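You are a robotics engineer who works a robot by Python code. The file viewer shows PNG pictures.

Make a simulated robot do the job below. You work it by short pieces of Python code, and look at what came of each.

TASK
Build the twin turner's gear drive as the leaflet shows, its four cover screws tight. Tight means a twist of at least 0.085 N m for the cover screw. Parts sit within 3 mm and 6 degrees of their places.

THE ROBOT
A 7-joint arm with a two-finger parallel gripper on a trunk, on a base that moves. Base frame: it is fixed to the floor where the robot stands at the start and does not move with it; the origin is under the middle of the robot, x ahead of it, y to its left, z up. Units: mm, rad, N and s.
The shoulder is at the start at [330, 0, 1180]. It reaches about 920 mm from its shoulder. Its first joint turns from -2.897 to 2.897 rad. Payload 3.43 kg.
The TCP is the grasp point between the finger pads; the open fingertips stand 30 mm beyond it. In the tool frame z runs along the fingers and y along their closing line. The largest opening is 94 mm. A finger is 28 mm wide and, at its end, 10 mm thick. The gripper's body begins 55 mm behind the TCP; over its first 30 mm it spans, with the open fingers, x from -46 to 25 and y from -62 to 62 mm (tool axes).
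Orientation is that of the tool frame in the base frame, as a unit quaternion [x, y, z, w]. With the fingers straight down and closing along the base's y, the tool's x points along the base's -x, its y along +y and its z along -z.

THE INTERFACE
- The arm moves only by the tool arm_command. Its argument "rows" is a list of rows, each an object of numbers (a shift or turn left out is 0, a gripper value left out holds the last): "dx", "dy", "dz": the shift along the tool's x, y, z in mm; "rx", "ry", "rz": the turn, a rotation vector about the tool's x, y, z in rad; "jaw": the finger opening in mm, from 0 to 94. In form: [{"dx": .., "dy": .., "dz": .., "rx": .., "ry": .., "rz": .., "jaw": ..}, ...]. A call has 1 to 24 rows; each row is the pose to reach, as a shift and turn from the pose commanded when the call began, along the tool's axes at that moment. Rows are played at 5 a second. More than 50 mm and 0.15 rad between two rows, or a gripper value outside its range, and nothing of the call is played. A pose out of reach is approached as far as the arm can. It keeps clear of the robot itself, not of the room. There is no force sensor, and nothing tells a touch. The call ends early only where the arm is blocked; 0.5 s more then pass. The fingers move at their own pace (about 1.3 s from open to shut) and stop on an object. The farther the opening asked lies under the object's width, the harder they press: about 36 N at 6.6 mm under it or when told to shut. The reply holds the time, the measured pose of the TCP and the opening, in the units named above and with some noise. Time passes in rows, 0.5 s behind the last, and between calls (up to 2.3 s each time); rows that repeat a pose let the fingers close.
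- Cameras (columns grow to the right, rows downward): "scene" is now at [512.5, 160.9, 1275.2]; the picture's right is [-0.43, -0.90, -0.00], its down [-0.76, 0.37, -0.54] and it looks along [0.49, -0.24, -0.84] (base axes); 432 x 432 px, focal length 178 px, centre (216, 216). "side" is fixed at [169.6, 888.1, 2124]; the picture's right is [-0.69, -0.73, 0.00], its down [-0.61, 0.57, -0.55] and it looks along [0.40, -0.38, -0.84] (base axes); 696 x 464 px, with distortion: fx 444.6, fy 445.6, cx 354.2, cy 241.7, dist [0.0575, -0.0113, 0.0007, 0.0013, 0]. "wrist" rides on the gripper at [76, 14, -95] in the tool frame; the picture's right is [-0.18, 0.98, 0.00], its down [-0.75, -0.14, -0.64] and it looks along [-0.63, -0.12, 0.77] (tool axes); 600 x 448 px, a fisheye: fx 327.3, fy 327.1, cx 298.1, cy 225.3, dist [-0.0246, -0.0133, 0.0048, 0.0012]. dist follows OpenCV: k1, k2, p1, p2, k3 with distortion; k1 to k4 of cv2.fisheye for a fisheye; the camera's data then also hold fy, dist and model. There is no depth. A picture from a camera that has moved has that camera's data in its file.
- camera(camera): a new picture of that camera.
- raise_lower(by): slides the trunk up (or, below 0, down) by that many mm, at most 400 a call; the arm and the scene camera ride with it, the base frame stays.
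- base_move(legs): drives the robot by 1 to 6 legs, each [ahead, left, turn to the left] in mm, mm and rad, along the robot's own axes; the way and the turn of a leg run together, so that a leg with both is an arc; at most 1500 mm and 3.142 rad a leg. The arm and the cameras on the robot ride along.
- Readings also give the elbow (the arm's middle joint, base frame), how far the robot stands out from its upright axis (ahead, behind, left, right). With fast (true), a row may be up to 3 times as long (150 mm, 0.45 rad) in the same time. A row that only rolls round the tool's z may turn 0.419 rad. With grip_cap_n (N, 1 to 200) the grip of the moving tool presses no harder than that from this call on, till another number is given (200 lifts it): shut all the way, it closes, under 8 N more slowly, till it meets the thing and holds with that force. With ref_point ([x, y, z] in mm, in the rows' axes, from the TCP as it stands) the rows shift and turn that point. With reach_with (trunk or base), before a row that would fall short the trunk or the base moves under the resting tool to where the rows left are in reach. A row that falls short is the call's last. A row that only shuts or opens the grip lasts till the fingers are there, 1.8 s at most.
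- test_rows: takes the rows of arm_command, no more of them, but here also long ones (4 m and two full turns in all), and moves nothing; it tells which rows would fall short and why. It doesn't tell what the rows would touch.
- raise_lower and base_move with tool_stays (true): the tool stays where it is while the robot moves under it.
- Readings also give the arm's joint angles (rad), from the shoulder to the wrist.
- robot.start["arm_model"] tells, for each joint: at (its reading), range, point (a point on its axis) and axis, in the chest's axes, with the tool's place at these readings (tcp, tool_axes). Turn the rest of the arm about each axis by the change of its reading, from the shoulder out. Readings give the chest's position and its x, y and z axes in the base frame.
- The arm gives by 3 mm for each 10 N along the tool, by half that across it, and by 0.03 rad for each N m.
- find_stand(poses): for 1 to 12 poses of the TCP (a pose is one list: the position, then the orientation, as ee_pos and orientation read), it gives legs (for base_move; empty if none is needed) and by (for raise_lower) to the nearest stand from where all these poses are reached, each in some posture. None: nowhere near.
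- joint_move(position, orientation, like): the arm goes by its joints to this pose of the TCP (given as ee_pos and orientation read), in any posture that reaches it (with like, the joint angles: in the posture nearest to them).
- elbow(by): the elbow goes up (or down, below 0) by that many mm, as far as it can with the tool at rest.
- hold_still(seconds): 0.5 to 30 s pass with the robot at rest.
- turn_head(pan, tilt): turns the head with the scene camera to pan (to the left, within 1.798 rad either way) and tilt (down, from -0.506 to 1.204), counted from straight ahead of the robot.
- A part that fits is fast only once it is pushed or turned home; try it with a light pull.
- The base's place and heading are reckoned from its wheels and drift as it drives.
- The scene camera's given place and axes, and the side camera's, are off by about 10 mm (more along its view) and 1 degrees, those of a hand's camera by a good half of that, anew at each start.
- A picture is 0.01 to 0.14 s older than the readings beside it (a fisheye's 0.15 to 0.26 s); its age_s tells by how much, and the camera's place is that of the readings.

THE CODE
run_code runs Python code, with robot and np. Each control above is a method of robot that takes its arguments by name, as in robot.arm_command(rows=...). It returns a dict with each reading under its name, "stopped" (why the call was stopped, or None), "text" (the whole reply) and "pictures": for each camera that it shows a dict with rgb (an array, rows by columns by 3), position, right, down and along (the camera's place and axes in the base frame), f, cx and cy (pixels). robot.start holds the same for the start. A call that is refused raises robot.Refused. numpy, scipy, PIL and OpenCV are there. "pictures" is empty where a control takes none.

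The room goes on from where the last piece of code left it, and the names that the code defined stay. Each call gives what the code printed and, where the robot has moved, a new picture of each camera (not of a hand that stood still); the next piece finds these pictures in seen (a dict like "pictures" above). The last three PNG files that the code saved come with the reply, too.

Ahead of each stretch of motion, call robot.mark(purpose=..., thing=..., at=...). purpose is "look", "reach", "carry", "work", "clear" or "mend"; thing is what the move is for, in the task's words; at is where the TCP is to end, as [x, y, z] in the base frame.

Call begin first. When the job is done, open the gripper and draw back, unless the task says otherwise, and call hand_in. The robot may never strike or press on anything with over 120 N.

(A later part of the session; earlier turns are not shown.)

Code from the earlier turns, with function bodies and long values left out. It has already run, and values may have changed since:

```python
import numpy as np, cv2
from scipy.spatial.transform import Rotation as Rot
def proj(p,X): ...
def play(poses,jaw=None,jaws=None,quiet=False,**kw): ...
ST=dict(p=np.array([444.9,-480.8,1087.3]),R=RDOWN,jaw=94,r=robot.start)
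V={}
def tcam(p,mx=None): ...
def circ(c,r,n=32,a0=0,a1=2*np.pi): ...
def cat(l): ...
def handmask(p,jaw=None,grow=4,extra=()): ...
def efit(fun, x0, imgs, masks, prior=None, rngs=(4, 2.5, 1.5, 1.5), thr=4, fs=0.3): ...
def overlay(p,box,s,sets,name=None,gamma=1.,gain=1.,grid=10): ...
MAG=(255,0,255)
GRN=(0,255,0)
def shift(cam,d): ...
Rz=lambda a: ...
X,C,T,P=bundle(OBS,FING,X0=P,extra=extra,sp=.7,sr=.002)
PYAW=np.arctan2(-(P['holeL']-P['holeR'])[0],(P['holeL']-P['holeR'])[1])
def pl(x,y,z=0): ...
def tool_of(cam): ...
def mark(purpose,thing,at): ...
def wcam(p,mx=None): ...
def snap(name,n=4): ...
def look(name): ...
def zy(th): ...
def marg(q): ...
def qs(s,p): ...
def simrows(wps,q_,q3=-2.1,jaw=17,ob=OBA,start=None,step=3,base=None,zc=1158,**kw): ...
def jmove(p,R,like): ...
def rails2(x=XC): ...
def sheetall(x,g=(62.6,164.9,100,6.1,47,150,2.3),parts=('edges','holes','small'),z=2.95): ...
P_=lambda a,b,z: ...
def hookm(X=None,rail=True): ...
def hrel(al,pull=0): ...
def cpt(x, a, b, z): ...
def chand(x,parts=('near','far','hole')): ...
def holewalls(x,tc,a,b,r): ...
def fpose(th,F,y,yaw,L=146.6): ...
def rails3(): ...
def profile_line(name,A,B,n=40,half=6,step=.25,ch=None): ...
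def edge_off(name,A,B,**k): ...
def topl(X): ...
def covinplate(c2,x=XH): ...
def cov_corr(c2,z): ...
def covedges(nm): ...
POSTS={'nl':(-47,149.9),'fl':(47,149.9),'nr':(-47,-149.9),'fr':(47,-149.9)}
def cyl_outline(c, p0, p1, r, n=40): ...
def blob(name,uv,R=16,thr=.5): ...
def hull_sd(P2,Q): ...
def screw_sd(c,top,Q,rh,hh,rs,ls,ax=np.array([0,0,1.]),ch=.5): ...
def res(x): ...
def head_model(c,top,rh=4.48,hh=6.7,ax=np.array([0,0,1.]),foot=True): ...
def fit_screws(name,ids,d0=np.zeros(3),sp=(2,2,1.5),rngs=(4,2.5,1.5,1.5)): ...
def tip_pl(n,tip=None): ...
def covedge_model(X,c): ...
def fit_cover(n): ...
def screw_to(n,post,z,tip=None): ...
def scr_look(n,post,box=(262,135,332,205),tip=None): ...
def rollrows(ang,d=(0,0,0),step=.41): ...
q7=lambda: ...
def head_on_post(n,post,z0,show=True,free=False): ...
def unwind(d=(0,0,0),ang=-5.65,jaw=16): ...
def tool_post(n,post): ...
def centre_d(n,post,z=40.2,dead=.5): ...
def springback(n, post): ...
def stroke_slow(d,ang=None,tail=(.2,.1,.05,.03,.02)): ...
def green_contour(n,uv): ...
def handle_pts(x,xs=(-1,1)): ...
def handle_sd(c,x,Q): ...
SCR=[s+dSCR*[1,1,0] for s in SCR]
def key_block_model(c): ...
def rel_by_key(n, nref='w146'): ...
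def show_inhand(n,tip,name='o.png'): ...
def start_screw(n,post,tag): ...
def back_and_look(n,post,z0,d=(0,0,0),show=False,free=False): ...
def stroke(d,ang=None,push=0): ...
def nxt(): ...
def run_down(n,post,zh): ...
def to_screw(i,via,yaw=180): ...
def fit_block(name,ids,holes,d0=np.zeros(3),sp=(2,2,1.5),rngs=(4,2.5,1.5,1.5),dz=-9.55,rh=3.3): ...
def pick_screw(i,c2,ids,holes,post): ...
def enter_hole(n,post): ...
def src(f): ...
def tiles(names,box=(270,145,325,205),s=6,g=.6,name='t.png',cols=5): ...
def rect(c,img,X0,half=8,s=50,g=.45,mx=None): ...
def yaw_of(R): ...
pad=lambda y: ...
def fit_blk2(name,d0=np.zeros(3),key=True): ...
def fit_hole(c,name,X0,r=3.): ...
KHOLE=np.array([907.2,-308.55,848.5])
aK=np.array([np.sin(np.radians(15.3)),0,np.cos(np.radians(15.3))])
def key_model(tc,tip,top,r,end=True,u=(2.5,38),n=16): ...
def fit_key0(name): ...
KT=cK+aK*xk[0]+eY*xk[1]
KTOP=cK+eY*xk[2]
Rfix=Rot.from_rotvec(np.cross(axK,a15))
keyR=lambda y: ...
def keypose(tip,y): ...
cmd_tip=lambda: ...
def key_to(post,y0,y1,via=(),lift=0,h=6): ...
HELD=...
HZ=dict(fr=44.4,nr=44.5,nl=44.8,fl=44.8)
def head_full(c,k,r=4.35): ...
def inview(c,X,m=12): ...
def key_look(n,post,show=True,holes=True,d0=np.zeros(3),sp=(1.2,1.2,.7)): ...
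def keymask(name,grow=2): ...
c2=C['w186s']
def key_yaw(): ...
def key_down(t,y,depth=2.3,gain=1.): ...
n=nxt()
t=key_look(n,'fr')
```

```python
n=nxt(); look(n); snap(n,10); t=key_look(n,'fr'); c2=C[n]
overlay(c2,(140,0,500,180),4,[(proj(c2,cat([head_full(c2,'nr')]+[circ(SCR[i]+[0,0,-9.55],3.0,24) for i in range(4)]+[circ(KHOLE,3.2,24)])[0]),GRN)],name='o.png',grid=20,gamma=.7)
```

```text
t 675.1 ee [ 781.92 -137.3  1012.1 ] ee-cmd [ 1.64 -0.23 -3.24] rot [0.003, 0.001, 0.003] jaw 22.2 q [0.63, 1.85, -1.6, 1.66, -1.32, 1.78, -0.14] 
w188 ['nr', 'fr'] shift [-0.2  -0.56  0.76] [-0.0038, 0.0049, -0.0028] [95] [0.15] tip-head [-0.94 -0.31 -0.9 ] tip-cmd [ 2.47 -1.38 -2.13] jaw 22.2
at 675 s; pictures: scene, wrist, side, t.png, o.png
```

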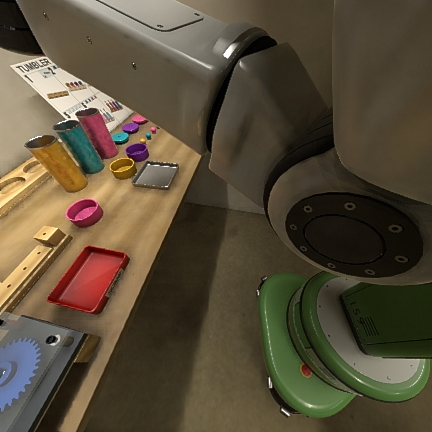

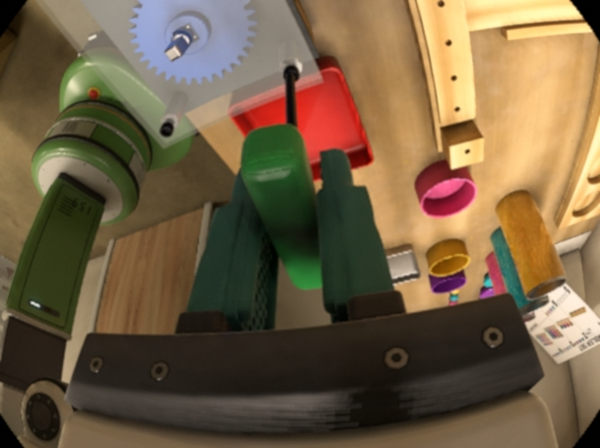

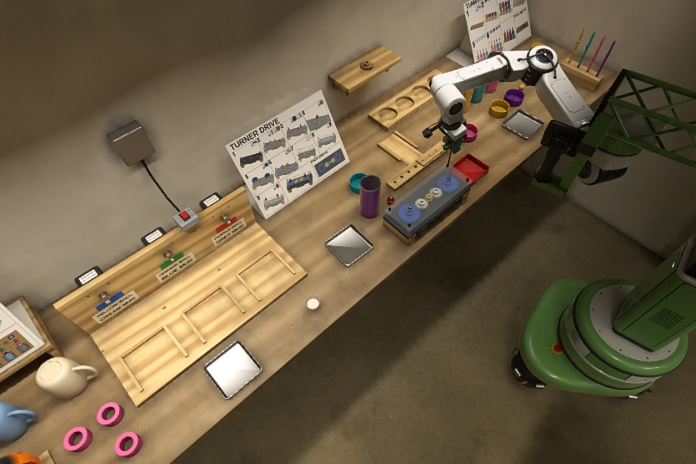

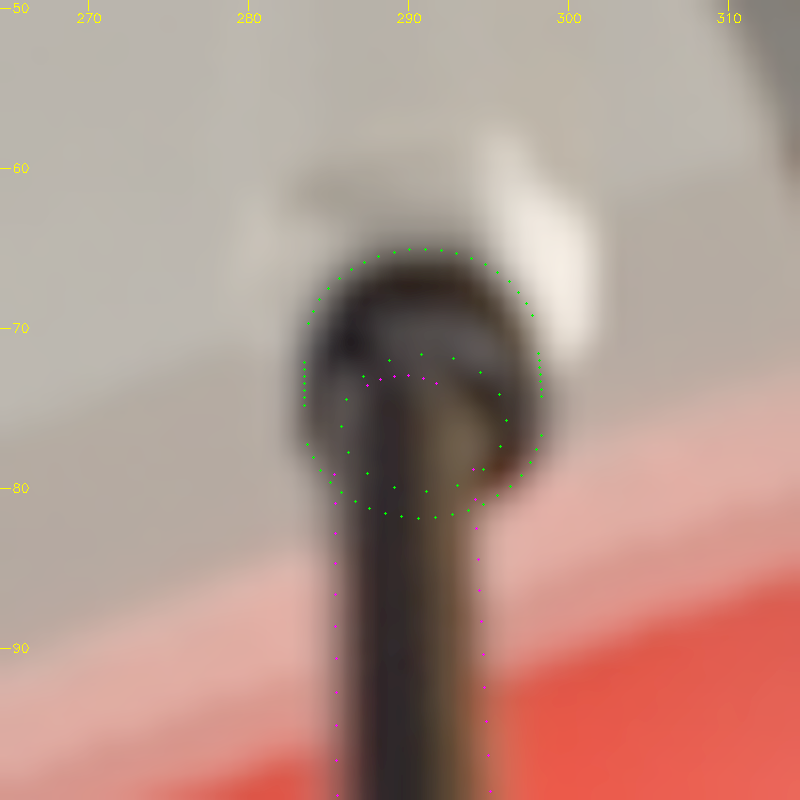

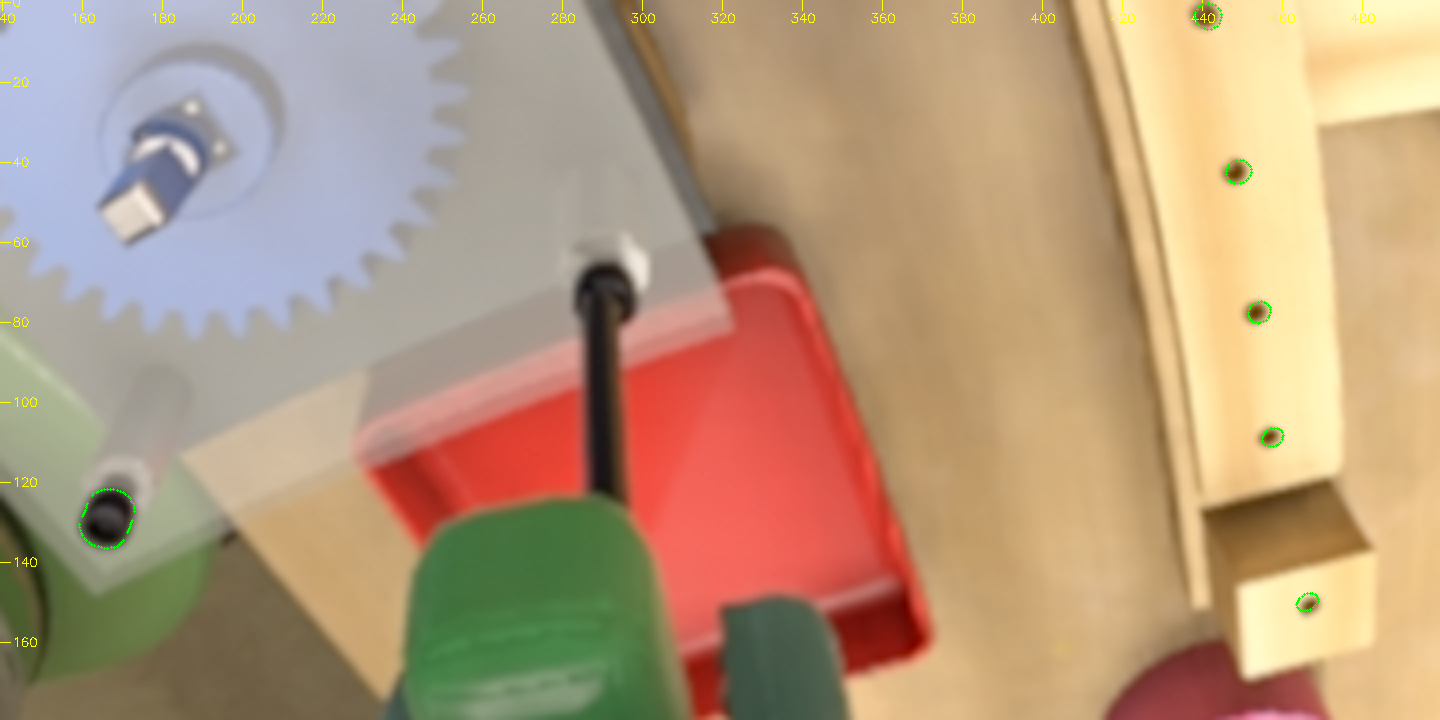

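```python
mark('work','cover screw',ST['p']+[0,0,-2])
def key_turn(d,deg,nmin=2,pre=0,step=8.2):
    t0=cmd_tip(); y0=key_yaw(); d=Rz(PYAW)@np.array(d,float); n=max(nmin,int(np.ceil(abs(deg)/step)))
    P=[keypose(t0+d,y0)]*pre+[keypose(t0+d*min(1,(i+1)/2 if not pre else 1),y0-deg*(i+1)/n) for i in range(n)]
    return play(P,jaw=0,quiet=True)
def klook(post,**kw):
    n=nxt(); look(n); snap(n,8); return n,key_look(n,post,**kw)
key_turn((.8,.2,-1.5),10); n,t=klook('fr')
```

```text
t 676.4 ee [ 784.24 -137.03 1013.  ] ee-cmd [ 3.12 -0.14 -0.84] rot [0.004, 0.001, -0.001] jaw 22.2 q [0.63, 1.85, -1.61, 1.63, -1.28, 1.78, 0.01] 
w189 ['nr', 'fr'] shift [-0.57 -0.36  0.19] [-0.0018, 0.0041, -0.0035] [96] [0.19] tip-head [ 0.47  0.06 -1.22] tip-cmd [ 3.08 -1.22 -0.95] jaw 22.2
at 676 s; pictures: scene, wrist, side, t.png
```

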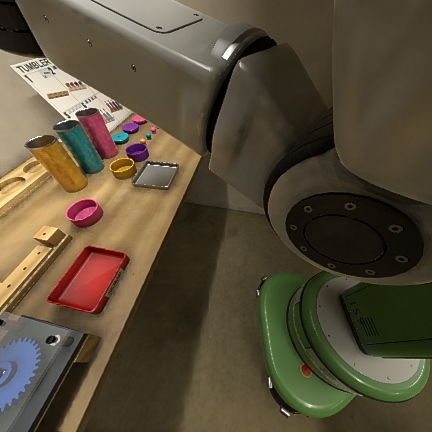

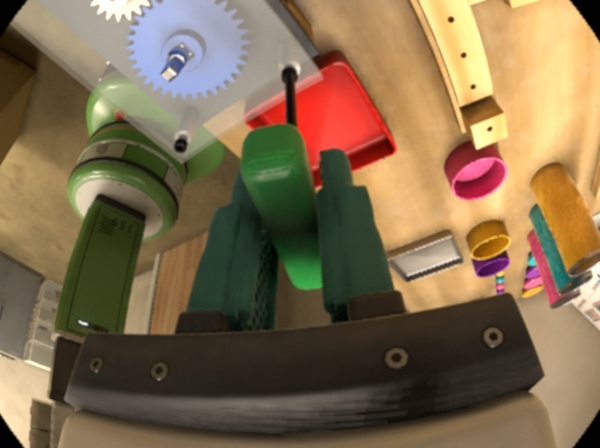

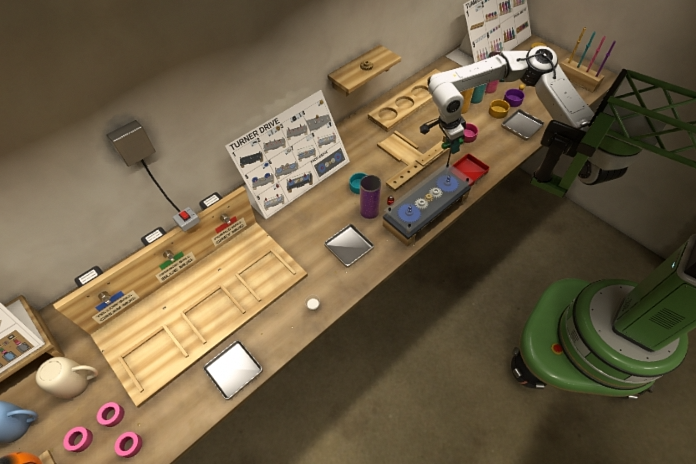

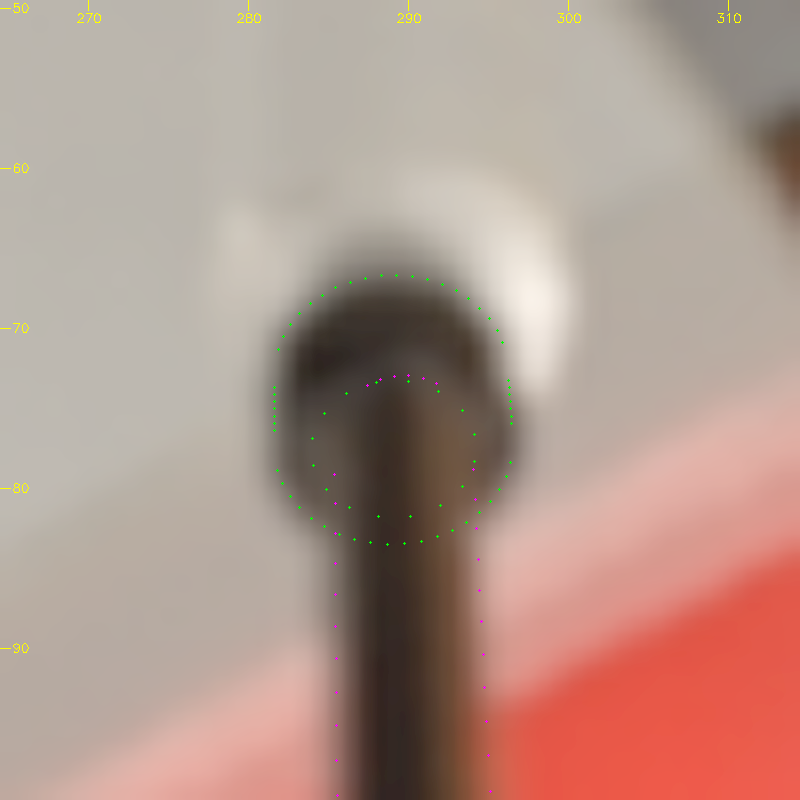

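```python
def rot_lag():
    r=ST['r']; Rm=Rot.from_matrix(tool_of(wcam(V[LASTN[0]]))[1]) if False else None
def key_wind(maxdeg,step=16,thr=.8,j0=22.2,d=(0,0,0)):
    tot=0
    while tot<maxdeg-1:
        s=min(step,maxdeg-tot); t0=cmd_tip(); y0=key_yaw(); dd=Rz(PYAW)@np.array(d,float) if tot==0 else np.zeros(3)
        play([keypose(t0+dd*u,y0-s*u) for u in(.5,1)],jaw=0); tot+=s
        if ST['r']['grip_width']>j0+thr or ST['r']['stopped']: break
    print('turned',tot,'yaw',round(key_yaw()%360,1),'jaw',ST['r']['grip_width']); return tot
key_wind(48); n,t=klook('fr')
```

```text
t 677.3 ee [ 784.24 -137.03 1012.2 ] ee-cmd [ 3.07 -0.11 -1.64] rot [-0.001, 0.005, -0.0] jaw 22.2 q [0.64, 1.84, -1.63, 1.6, -1.22, 1.76, 0.25] 
 t 678.1 ee [ 784.4  -139.54 1011.5 ] ee-cmd [ 3.19 -2.58 -2.34] rot [-0.0, 0.004, 0.002] jaw 22.2 q [0.66, 1.84, -1.64, 1.59, -1.16, 1.73, 0.49] 
 t 679.0 ee [ 784.01 -139.32 1011.5 ] ee-cmd [ 2.78 -2.3  -2.34] rot [-0.0, 0.005, 0.001] jaw 22.2 q [0.69, 1.84, -1.66, 1.59, -1.11, 1.68, 0.74] 
turned 48 yaw 199.0 jaw 22.2
 t 679.5 ee [ 784.09 -139.72 1012.  ] ee-cmd [ 2.86 -2.71 -1.84] rot [0.0, 0.005, 0.003] jaw 22.2 q [0.69, 1.84, -1.66, 1.59, -1.11, 1.68, 0.74] 
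w190 ['nr', 'fr'] shift [-1.29  0.47 -0.3 ] [0.0016, 0.0019, -0.0007] [38] [0.32] tip-head [-1.35 -1.39 -1.99] tip-cmd [ 1.24 -2.64 -1.73] jaw 22.2
at 679 s; pictures: scene, wrist, side, t.png
```

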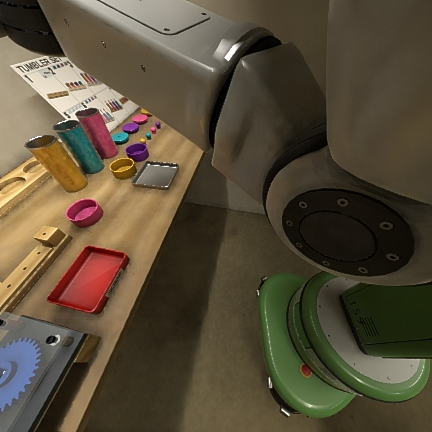

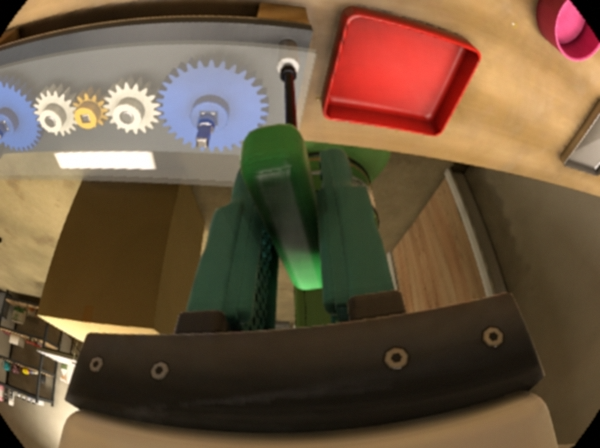

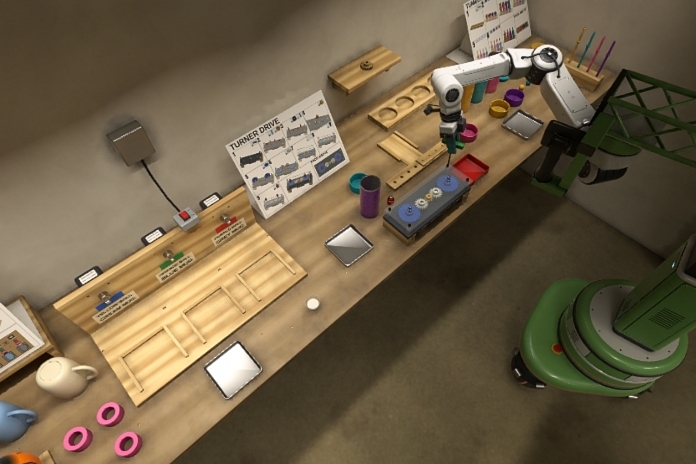

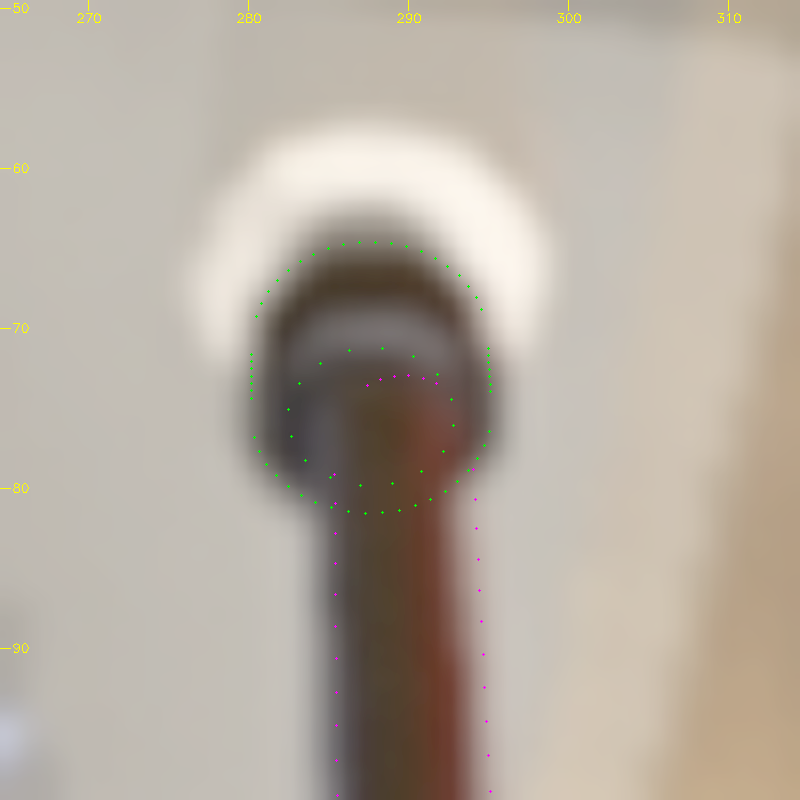

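```python
from scipy.ndimage import map_coordinates, gaussian_filter1d
def edge_at(img,p,nrm,w=4,half=4):
    p=np.array(p,float); nrm=np.array(nrm,float); nrm/=np.linalg.norm(nrm); tg=np.array([-nrm[1],nrm[0]]); s=np.arange(-w,w+.01,.1)
    Q=p+s[:,None,None]*nrm+np.linspace(-half,half,9)[None,:,None]*tg
    pr=np.stack([map_coordinates(img[...,k],[Q[...,1],Q[...,0]],order=3).mean(1) for k in range(3)],1)
    g=np.linalg.norm(gaussian_filter1d(pr,5,axis=0,order=1,mode='nearest'),axis=1); i=g.argmax(); wv=np.clip(g-.5*g[i],0,None)*(np.abs(s-s[i])<2); return (wv*s).sum()/wv.sum()
HE=dict(nearL=((243.2,152),(1,.1)),nearR=((305,152),(1,-.2)),nearTop=((275,125.5),(.12,1)),farL=((286,272),(1,-.47)),farEnd=((308,289),(0,1)),sL90=((285.4,90),(1,0)),sR90=((294.6,90),(1,-.05)),sL112=((285.7,112),(1,0)),sR112=((295.8,112),(1,-.05)))
def hand_state(n):
    return {k:round(edge_at(V[n]['f32'],*v,w=7 if k[0]!='s' else 3.5),2) for k,v in HE.items()}
for k in ('w184s','w185s','w186s','w188','w189','w190'): print(k,list(hand_state(k).values()))
print(list(HE))
```

```text
w184s [np.float64(-1.68), np.float64(1.5), np.float64(-0.2), np.float64(0.66), np.float64(0.2), np.float64(-1.05), np.float64(0.17), np.float64(1.4), np.float64(0.12)]
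w185s [np.float64(-3.08), np.float64(0.87), np.float64(-1.11), np.float64(0.75), np.float64(0.08), np.float64(0.17), np.float64(-0.06), np.float64(0.06), np.float64(0.12)]
w186s [np.float64(-1.94), np.float64(1.09), np.float64(-1.14), np.float64(0.79), np.float64(-1.02), np.float64(0.31), np.float64(-0.26), np.float64(0.12), np.float64(-0.01)]
w188 [np.float64(-1.99), np.float64(1.13), np.float64(-1.12), np.float64(0.9), np.float64(-0.36), np.float64(0.1), np.float64(-0.19), np.float64(0.06), np.float64(-0.07)]
w189 [np.float64(-1.87), np.float64(1.4), np.float64(-1.15), np.float64(0.55), np.float64(0.2), np.float64(-0.0), np.float64(-0.25), np.float64(0.02), np.float64(-0.14)]
w190 [np.float64(-1.9), np.float64(1.93), np.float64(-1.16), np.float64(0.86), np.float64(0.48), np.float64(-0.95), np.float64(-0.63), np.float64(-0.47), np.float64(-0.28)]
['nearL', 'nearR', 'nearTop', 'farL', 'farEnd', 'sL90', 'sR90', 'sL112', 'sR112']
at 679 s; pictures: none, as the robot has not moved
```

```python
key_wind(64,d=(.3,1.0,-.3)); n,t=klook('fr'); print(np.array(list(hand_state(n).values())))
```

```text
t 680.2 ee [ 783.29 -136.07 1011.7 ] ee-cmd [ 1.73  0.   -1.84] rot [-0.001, 0.006, -0.0] jaw 22.2 q [0.72, 1.85, -1.67, 1.6, -1.06, 1.61, 0.98] 
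 t 680.9 ee [ 785.47 -136.4  1014.2 ] ee-cmd [ 3.92 -0.26  0.66] rot [0.003, 0.005, -0.004] jaw 22.2 q [0.76, 1.86, -1.68, 1.62, -1.02, 1.53, 1.23] 
 t 681.6 ee [ 784.34 -137.03 1011.3 ] ee-cmd [ 2.81 -0.85 -2.24] rot [0.003, 0.006, -0.001] jaw 22.2 q [0.81, 1.88, -1.69, 1.67, -1.0, 1.44, 1.48] 
 t 682.4 ee [ 783.98 -136.31 1011.4 ] ee-cmd [ 2.48 -0.08 -2.14] rot [0.001, 0.006, 0.001] jaw 22.2 q [0.85, 1.91, -1.7, 1.72, -0.98, 1.34, 1.74] 
turned 64 yaw 135.0 jaw 22.2
 t 682.9 ee [ 784.08 -136.22 1011.5 ] ee-cmd [ 2.59  0.02 -2.04] rot [0.002, 0.006, 0.002] jaw 22.2 q [0.84, 1.91, -1.7, 1.72, -0.98, 1.34, 1.74] 
w191 ['nr', 'fr'] shift [ 0.71 -0.17  0.83] [0.0027, 0.0069, 0.0023] [97] [0.2] tip-head [-0.81  0.95 -1.64] tip-cmd [ 1.51 -1.31 -1.07] jaw 22.2
[-1.37  1.06 -1.34  0.74 -0.2   0.2   0.36  0.36  0.58]
at 683 s; pictures: scene, wrist, side, t.png
```

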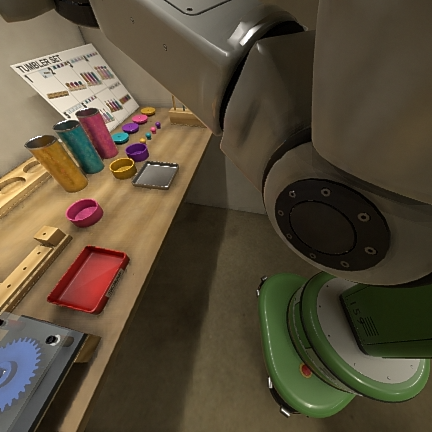

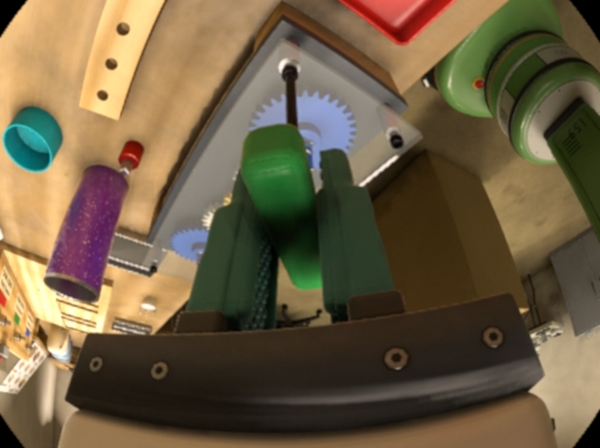

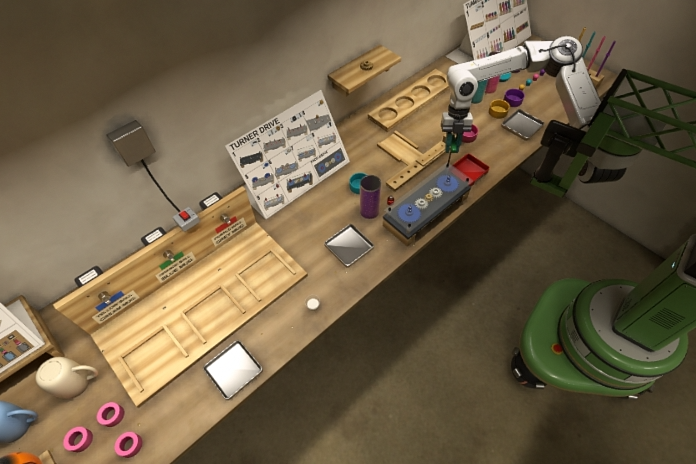

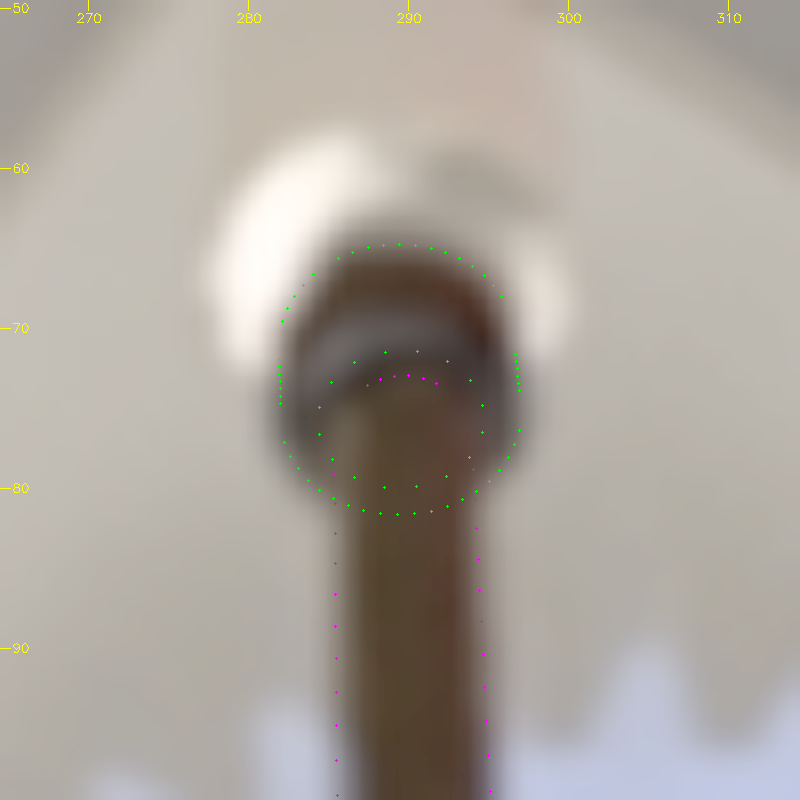

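```python
def mouth(n,post): return proj(C[n],[pl(*POSTS[post],HZ[post])])[0]
for k in ('w186s','w188','w189','w190','w191'): print(k,mouth(k,'fr'))
print('tip px',proj(tcam(V[n]),[KT])[0])
key_turn((.6,-.1,-3),0); n,t=klook('fr'); print(mouth(n,'fr'),np.array(list(hand_state(n).values())))
```

```text
w186s [287.69  72.73]
w188 [290.99  75.96]
w189 [289.11  77.61]
w190 [287.71  75.61]
w191 [289.56  75.75]
tip px [289.69  76.2 ]
 t 684.2 ee [ 786.   -135.93 1009.6 ] ee-cmd [ 3.91  0.42 -0.94] rot [0.003, 0.008, 0.004] jaw 22.2 q [0.84, 1.9, -1.71, 1.71, -0.98, 1.34, 1.74] 
w192 ['nr', 'fr'] shift [-0.5   0.02  0.27] [0.0014, 0.0051, 0.0012] [96] [0.22] tip-head [ 0.09  0.92 -4.36] tip-cmd [ 1.81 -1.24 -0.8 ] jaw 22.2
[290.94  78.72] [-1.22  1.01 -1.31  0.78 -0.27  1.21  1.19  0.92  1.18]
at 684 s; pictures: scene, wrist, side, t.png
```

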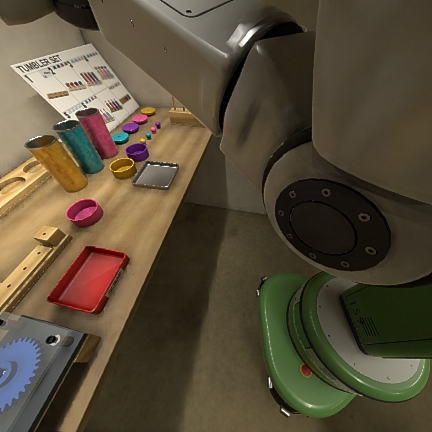

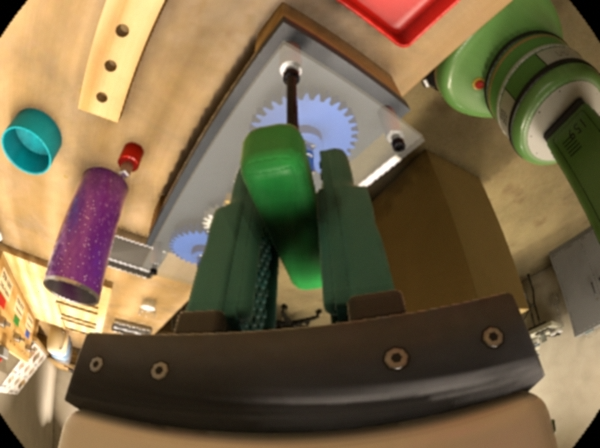

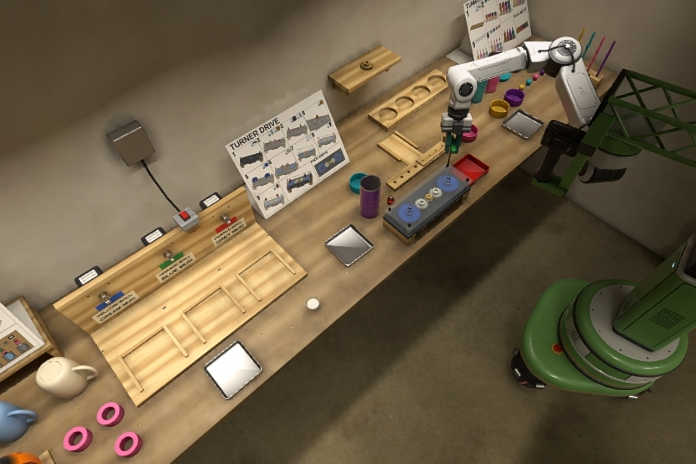

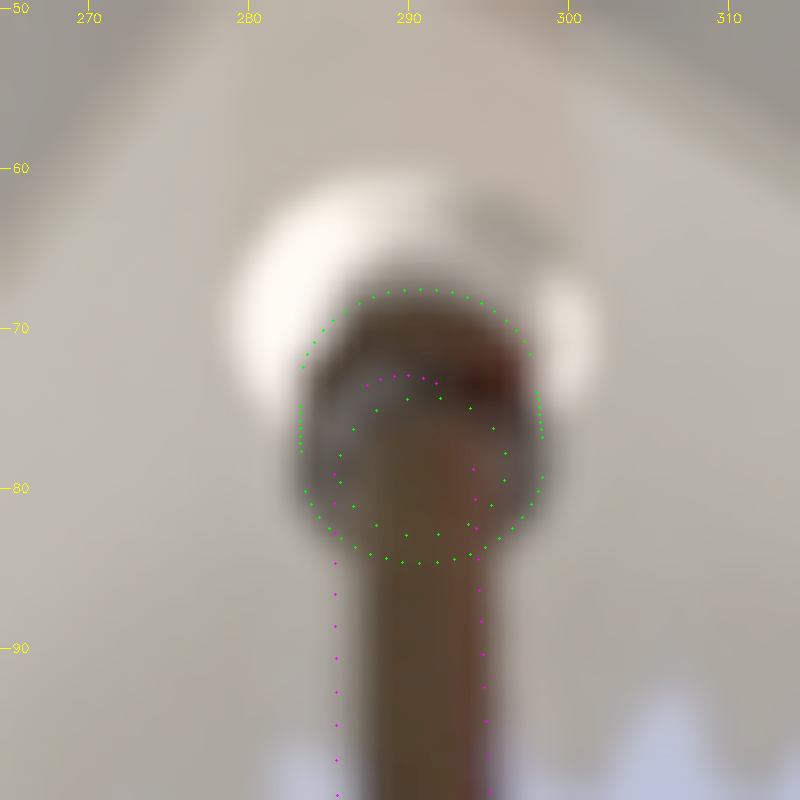

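```python
key_wind(48,step=12,d=(-.2,-.5,0)); n,t=klook('fr'); print(mouth(n,'fr'),np.array(list(hand_state(n).values())))
```

```text
t 685.0 ee [ 785.16 -136.68 1010.  ] ee-cmd [ 3.31  0.19 -0.54] rot [0.002, 0.004, 0.0] jaw 22.3 q [0.88, 1.9, -1.68, 1.75, -1.01, 1.29, 1.96] 
 t 685.7 ee [ 785.26 -136.68 1009.9 ] ee-cmd [ 3.45  0.2  -0.64] rot [0.002, 0.005, 0.007] jaw 22.3 q [0.9, 1.94, -1.7, 1.79, -1.01, 1.21, 2.16] 
 t 686.4 ee [ 785.07 -136.47 1009.1 ] ee-cmd [ 3.3   0.42 -1.44] rot [0.004, 0.005, 0.003] jaw 22.4 q [0.92, 1.93, -1.67, 1.83, -1.07, 1.18, 2.41] 
 t 687.2 ee [ 782.96 -138.36 1008.6 ] ee-cmd [ 1.23 -1.46 -1.94] rot [0.006, 0.004, 0.009] jaw 22.2 q [0.94, 1.98, -1.69, 1.87, -1.08, 1.11, 2.62] 
turned 48 yaw 87.0 jaw 22.2
 t 687.7 ee [ 783.06 -138.47 1008.6 ] ee-cmd [ 1.33 -1.57 -1.94] rot [0.007, 0.006, 0.009] jaw 22.2 q [0.94, 1.98, -1.69, 1.87, -1.08, 1.11, 2.62] 
w193 ['nr', 'fr'] shift [ 0.71 -0.42  0.87] [0.0023, 0.0008, 0.0009] [95] [0.12] tip-head [-0.41 -0.64 -4.16] tip-cmd [ 1.48 -2.3  -0.59] jaw 22.2
[289.42  80.62] [-4.24 -1.37 -1.34  1.52  4.39  0.33 -0.19 -0.11 -0.  ]
at 688 s; pictures: scene, wrist, side, t.png
```

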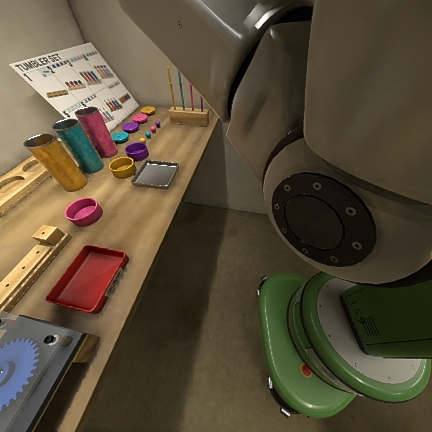

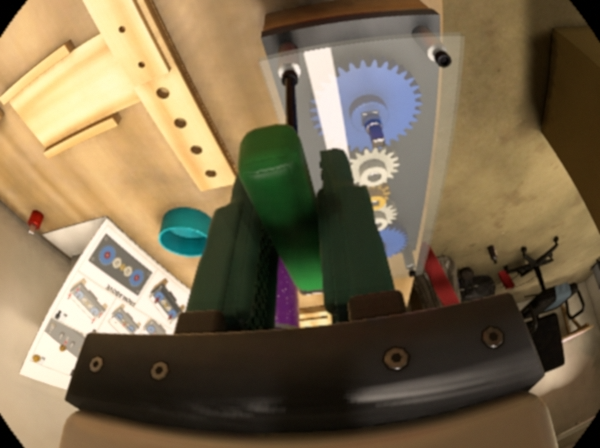

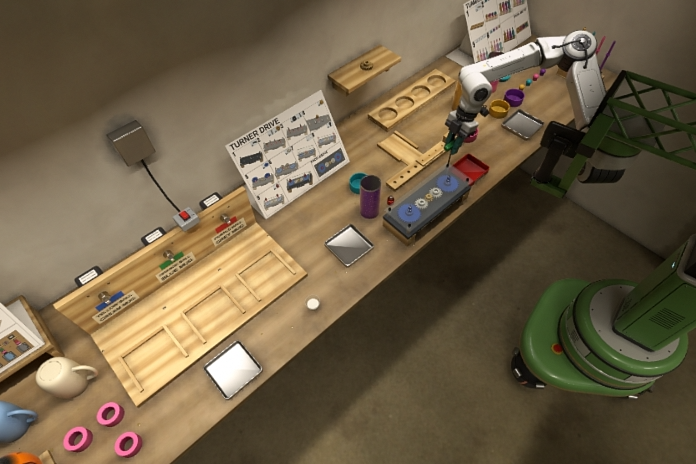

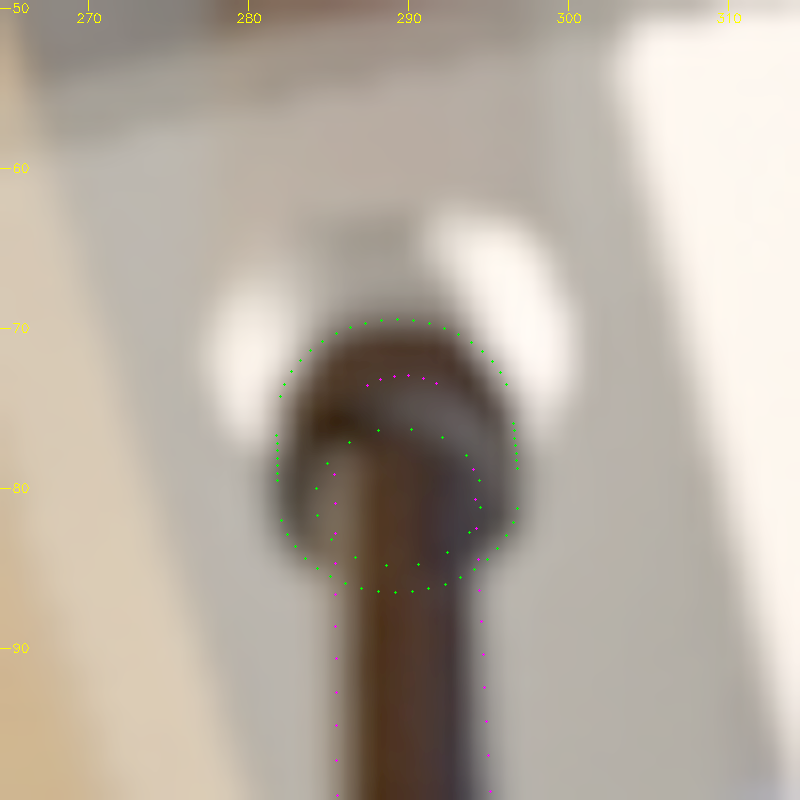

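```python
key_wind(5,step=5); n,t=klook('fr'); print(mouth(n,'fr'),np.array(list(hand_state(n).values())))
```

```text
t 688.5 ee [ 783.4  -137.68 1009.7 ] ee-cmd [ 1.69 -0.79 -0.84] rot [-0.001, 0.004, 0.005] jaw 22.2 q [0.94, 1.99, -1.7, 1.88, -1.1, 1.09, 2.73] 
turned 5 yaw 82.0 jaw 22.2
 t 689.0 ee [ 783.7 -137.7 1009.7] ee-cmd [ 1.99 -0.8  -0.84] rot [0.0, 0.002, 0.007] jaw 22.2 q [0.94, 1.99, -1.7, 1.88, -1.09, 1.09, 2.73] 
w194 ['nr', 'fr'] shift [ 0.22 -0.75  0.58] [0.0008, -0.0001, 0.001] [95] [0.12] tip-head [-0.19 -0.65 -4.25] tip-cmd [ 1.71 -2.31 -0.68] jaw 22.2
[289.89  80.58] [-3.37 -1.54 -0.98  2.19  1.53  0.55  0.27  0.83  0.48]
at 689 s; pictures: scene, wrist, side, t.png
```

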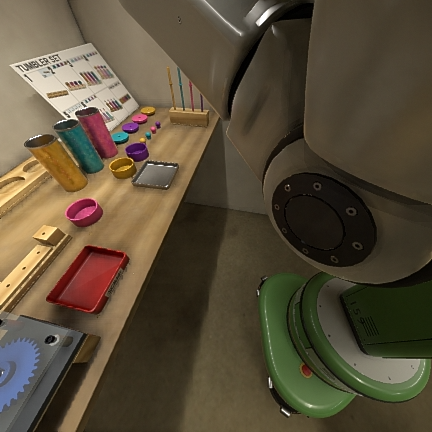

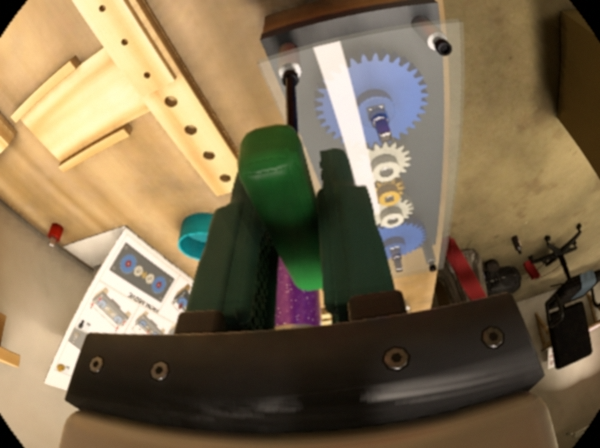

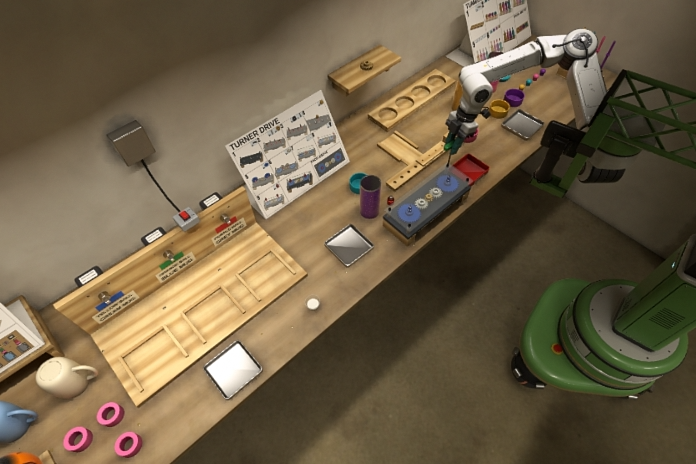

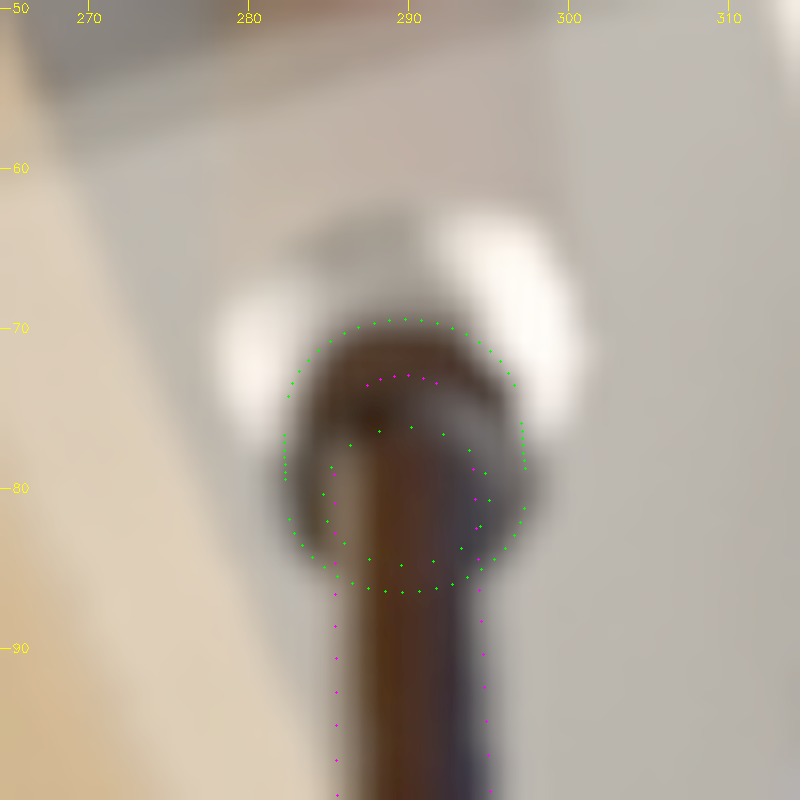

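```python
t0=cmd_tip(); y0=key_yaw()
play([keypose(t0,y0)]*2+[keypose(t0,y0-3.5),keypose(t0,y0-7)],jaw=0,grip_cap_n=4.5); n,t=klook('fr'); print(mouth(n,'fr'),np.array(list(hand_state(n).values())))
tiles(['w191','w194',n],box=(225,110,365,300),s=3,g=.6,name='o.png',cols=3)
```

```text
t 690.3 ee [ 783.33 -137.18 1009.7 ] ee-cmd [ 1.64 -0.29 -0.84] rot [0.002, -0.001, -0.001] jaw 25.1 q [0.94, 2.03, -1.71, 1.91, -1.11, 1.04, 2.88] 
 t 690.8 ee [ 783.43 -137.18 1009.7 ] ee-cmd [ 1.74 -0.29 -0.84] rot [0.002, -0.001, -0.001] jaw 25.1 q [0.94, 2.03, -1.71, 1.91, -1.11, 1.04, 2.88] 
w195 ['nr', 'fr'] shift [ 0.3  -0.66  0.73] [0.0014, -0.0014, 0.0011] [95] [0.22] tip-head [ 0.21  0.06 -4.3 ] tip-cmd [ 2.11 -1.6  -0.73] jaw 25.1
[290.1   79.45] [-5.8  -5.6   4.41  6.31 -1.51  0.93  0.69  1.21  0.9 ]
at 691 s; pictures: scene, wrist, side, t.png, o.png
```

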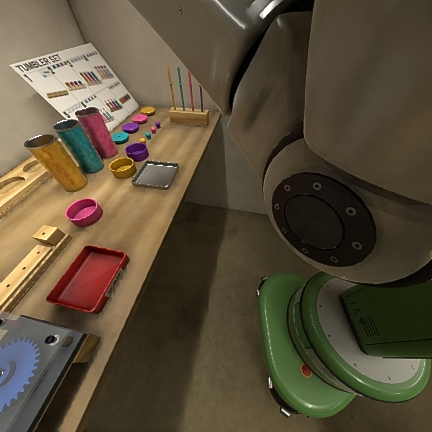

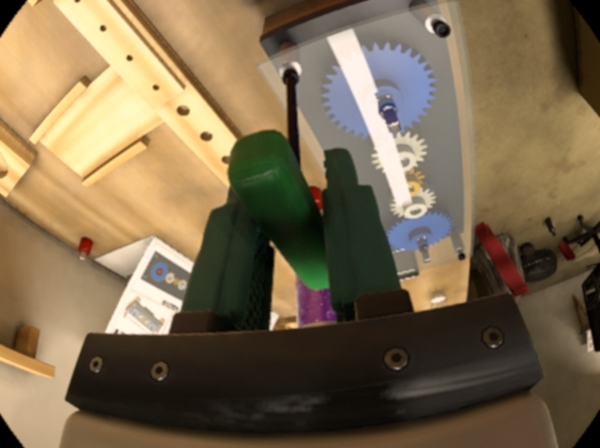

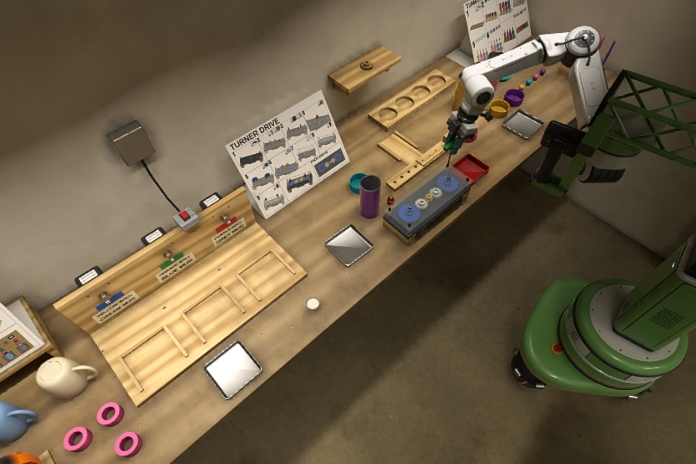

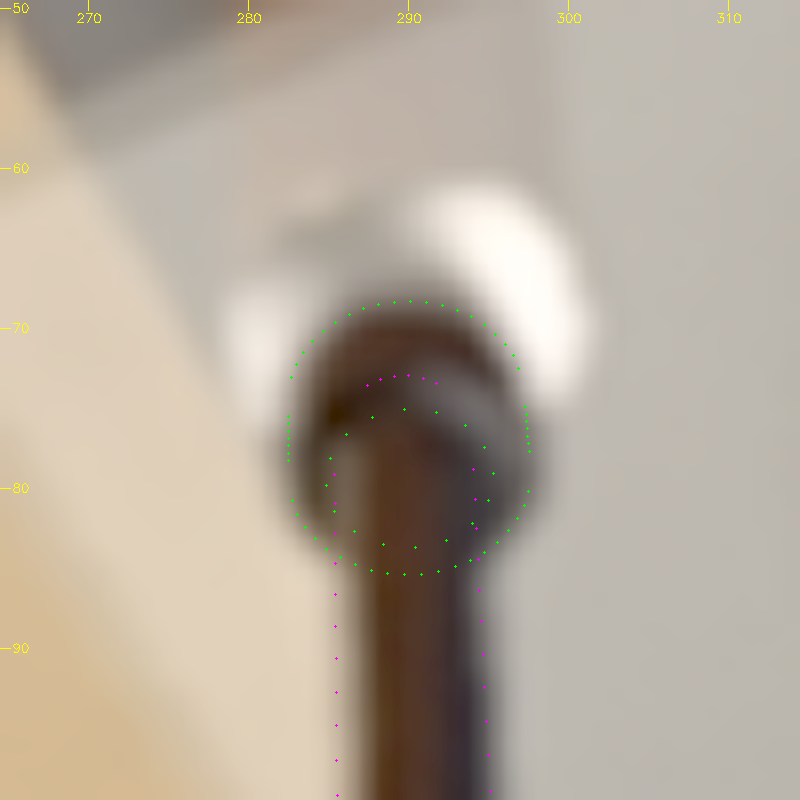

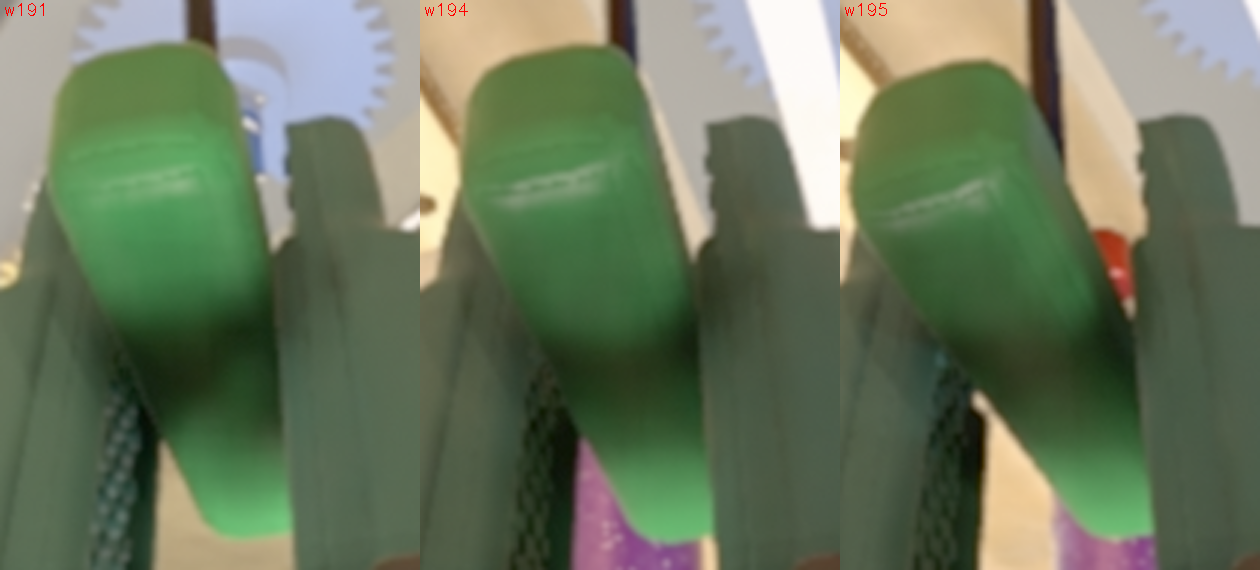

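```python
play([(ST['p'].copy(),ST['R'])]*3,jaw=0,grip_cap_n=10); n,t=klook('fr'); print(mouth(n,'fr'),np.array(list(hand_state(n).values())))
```

```text
t 691.4 ee [ 784.15 -136.72 1009.6 ] ee-cmd [ 2.47  0.17 -0.94] rot [0.004, 0.003, 0.002] jaw 25.0 q [0.94, 2.03, -1.71, 1.9, -1.11, 1.04, 2.87] 
 t 691.9 ee [ 784.16 -136.62 1009.6 ] ee-cmd [ 2.48  0.27 -0.94] rot [0.002, 0.002, -0.001] jaw 25.0 q [0.94, 2.03, -1.71, 1.9, -1.11, 1.04, 2.88] 
w196 ['nr', 'fr'] shift [ 0.41 -0.49  0.42] [0.0009, -0.0013, 0.001] [94] [0.17] tip-head [-0.05  0.29 -4.52] tip-cmd [ 1.86 -1.37 -0.95] jaw 25.0
[289.56  79.5 ] [-5.56 -5.78  3.81  6.15 -1.06  0.41  0.11  0.98  0.4 ]
at 692 s; pictures: scene, wrist, side, t.png
```

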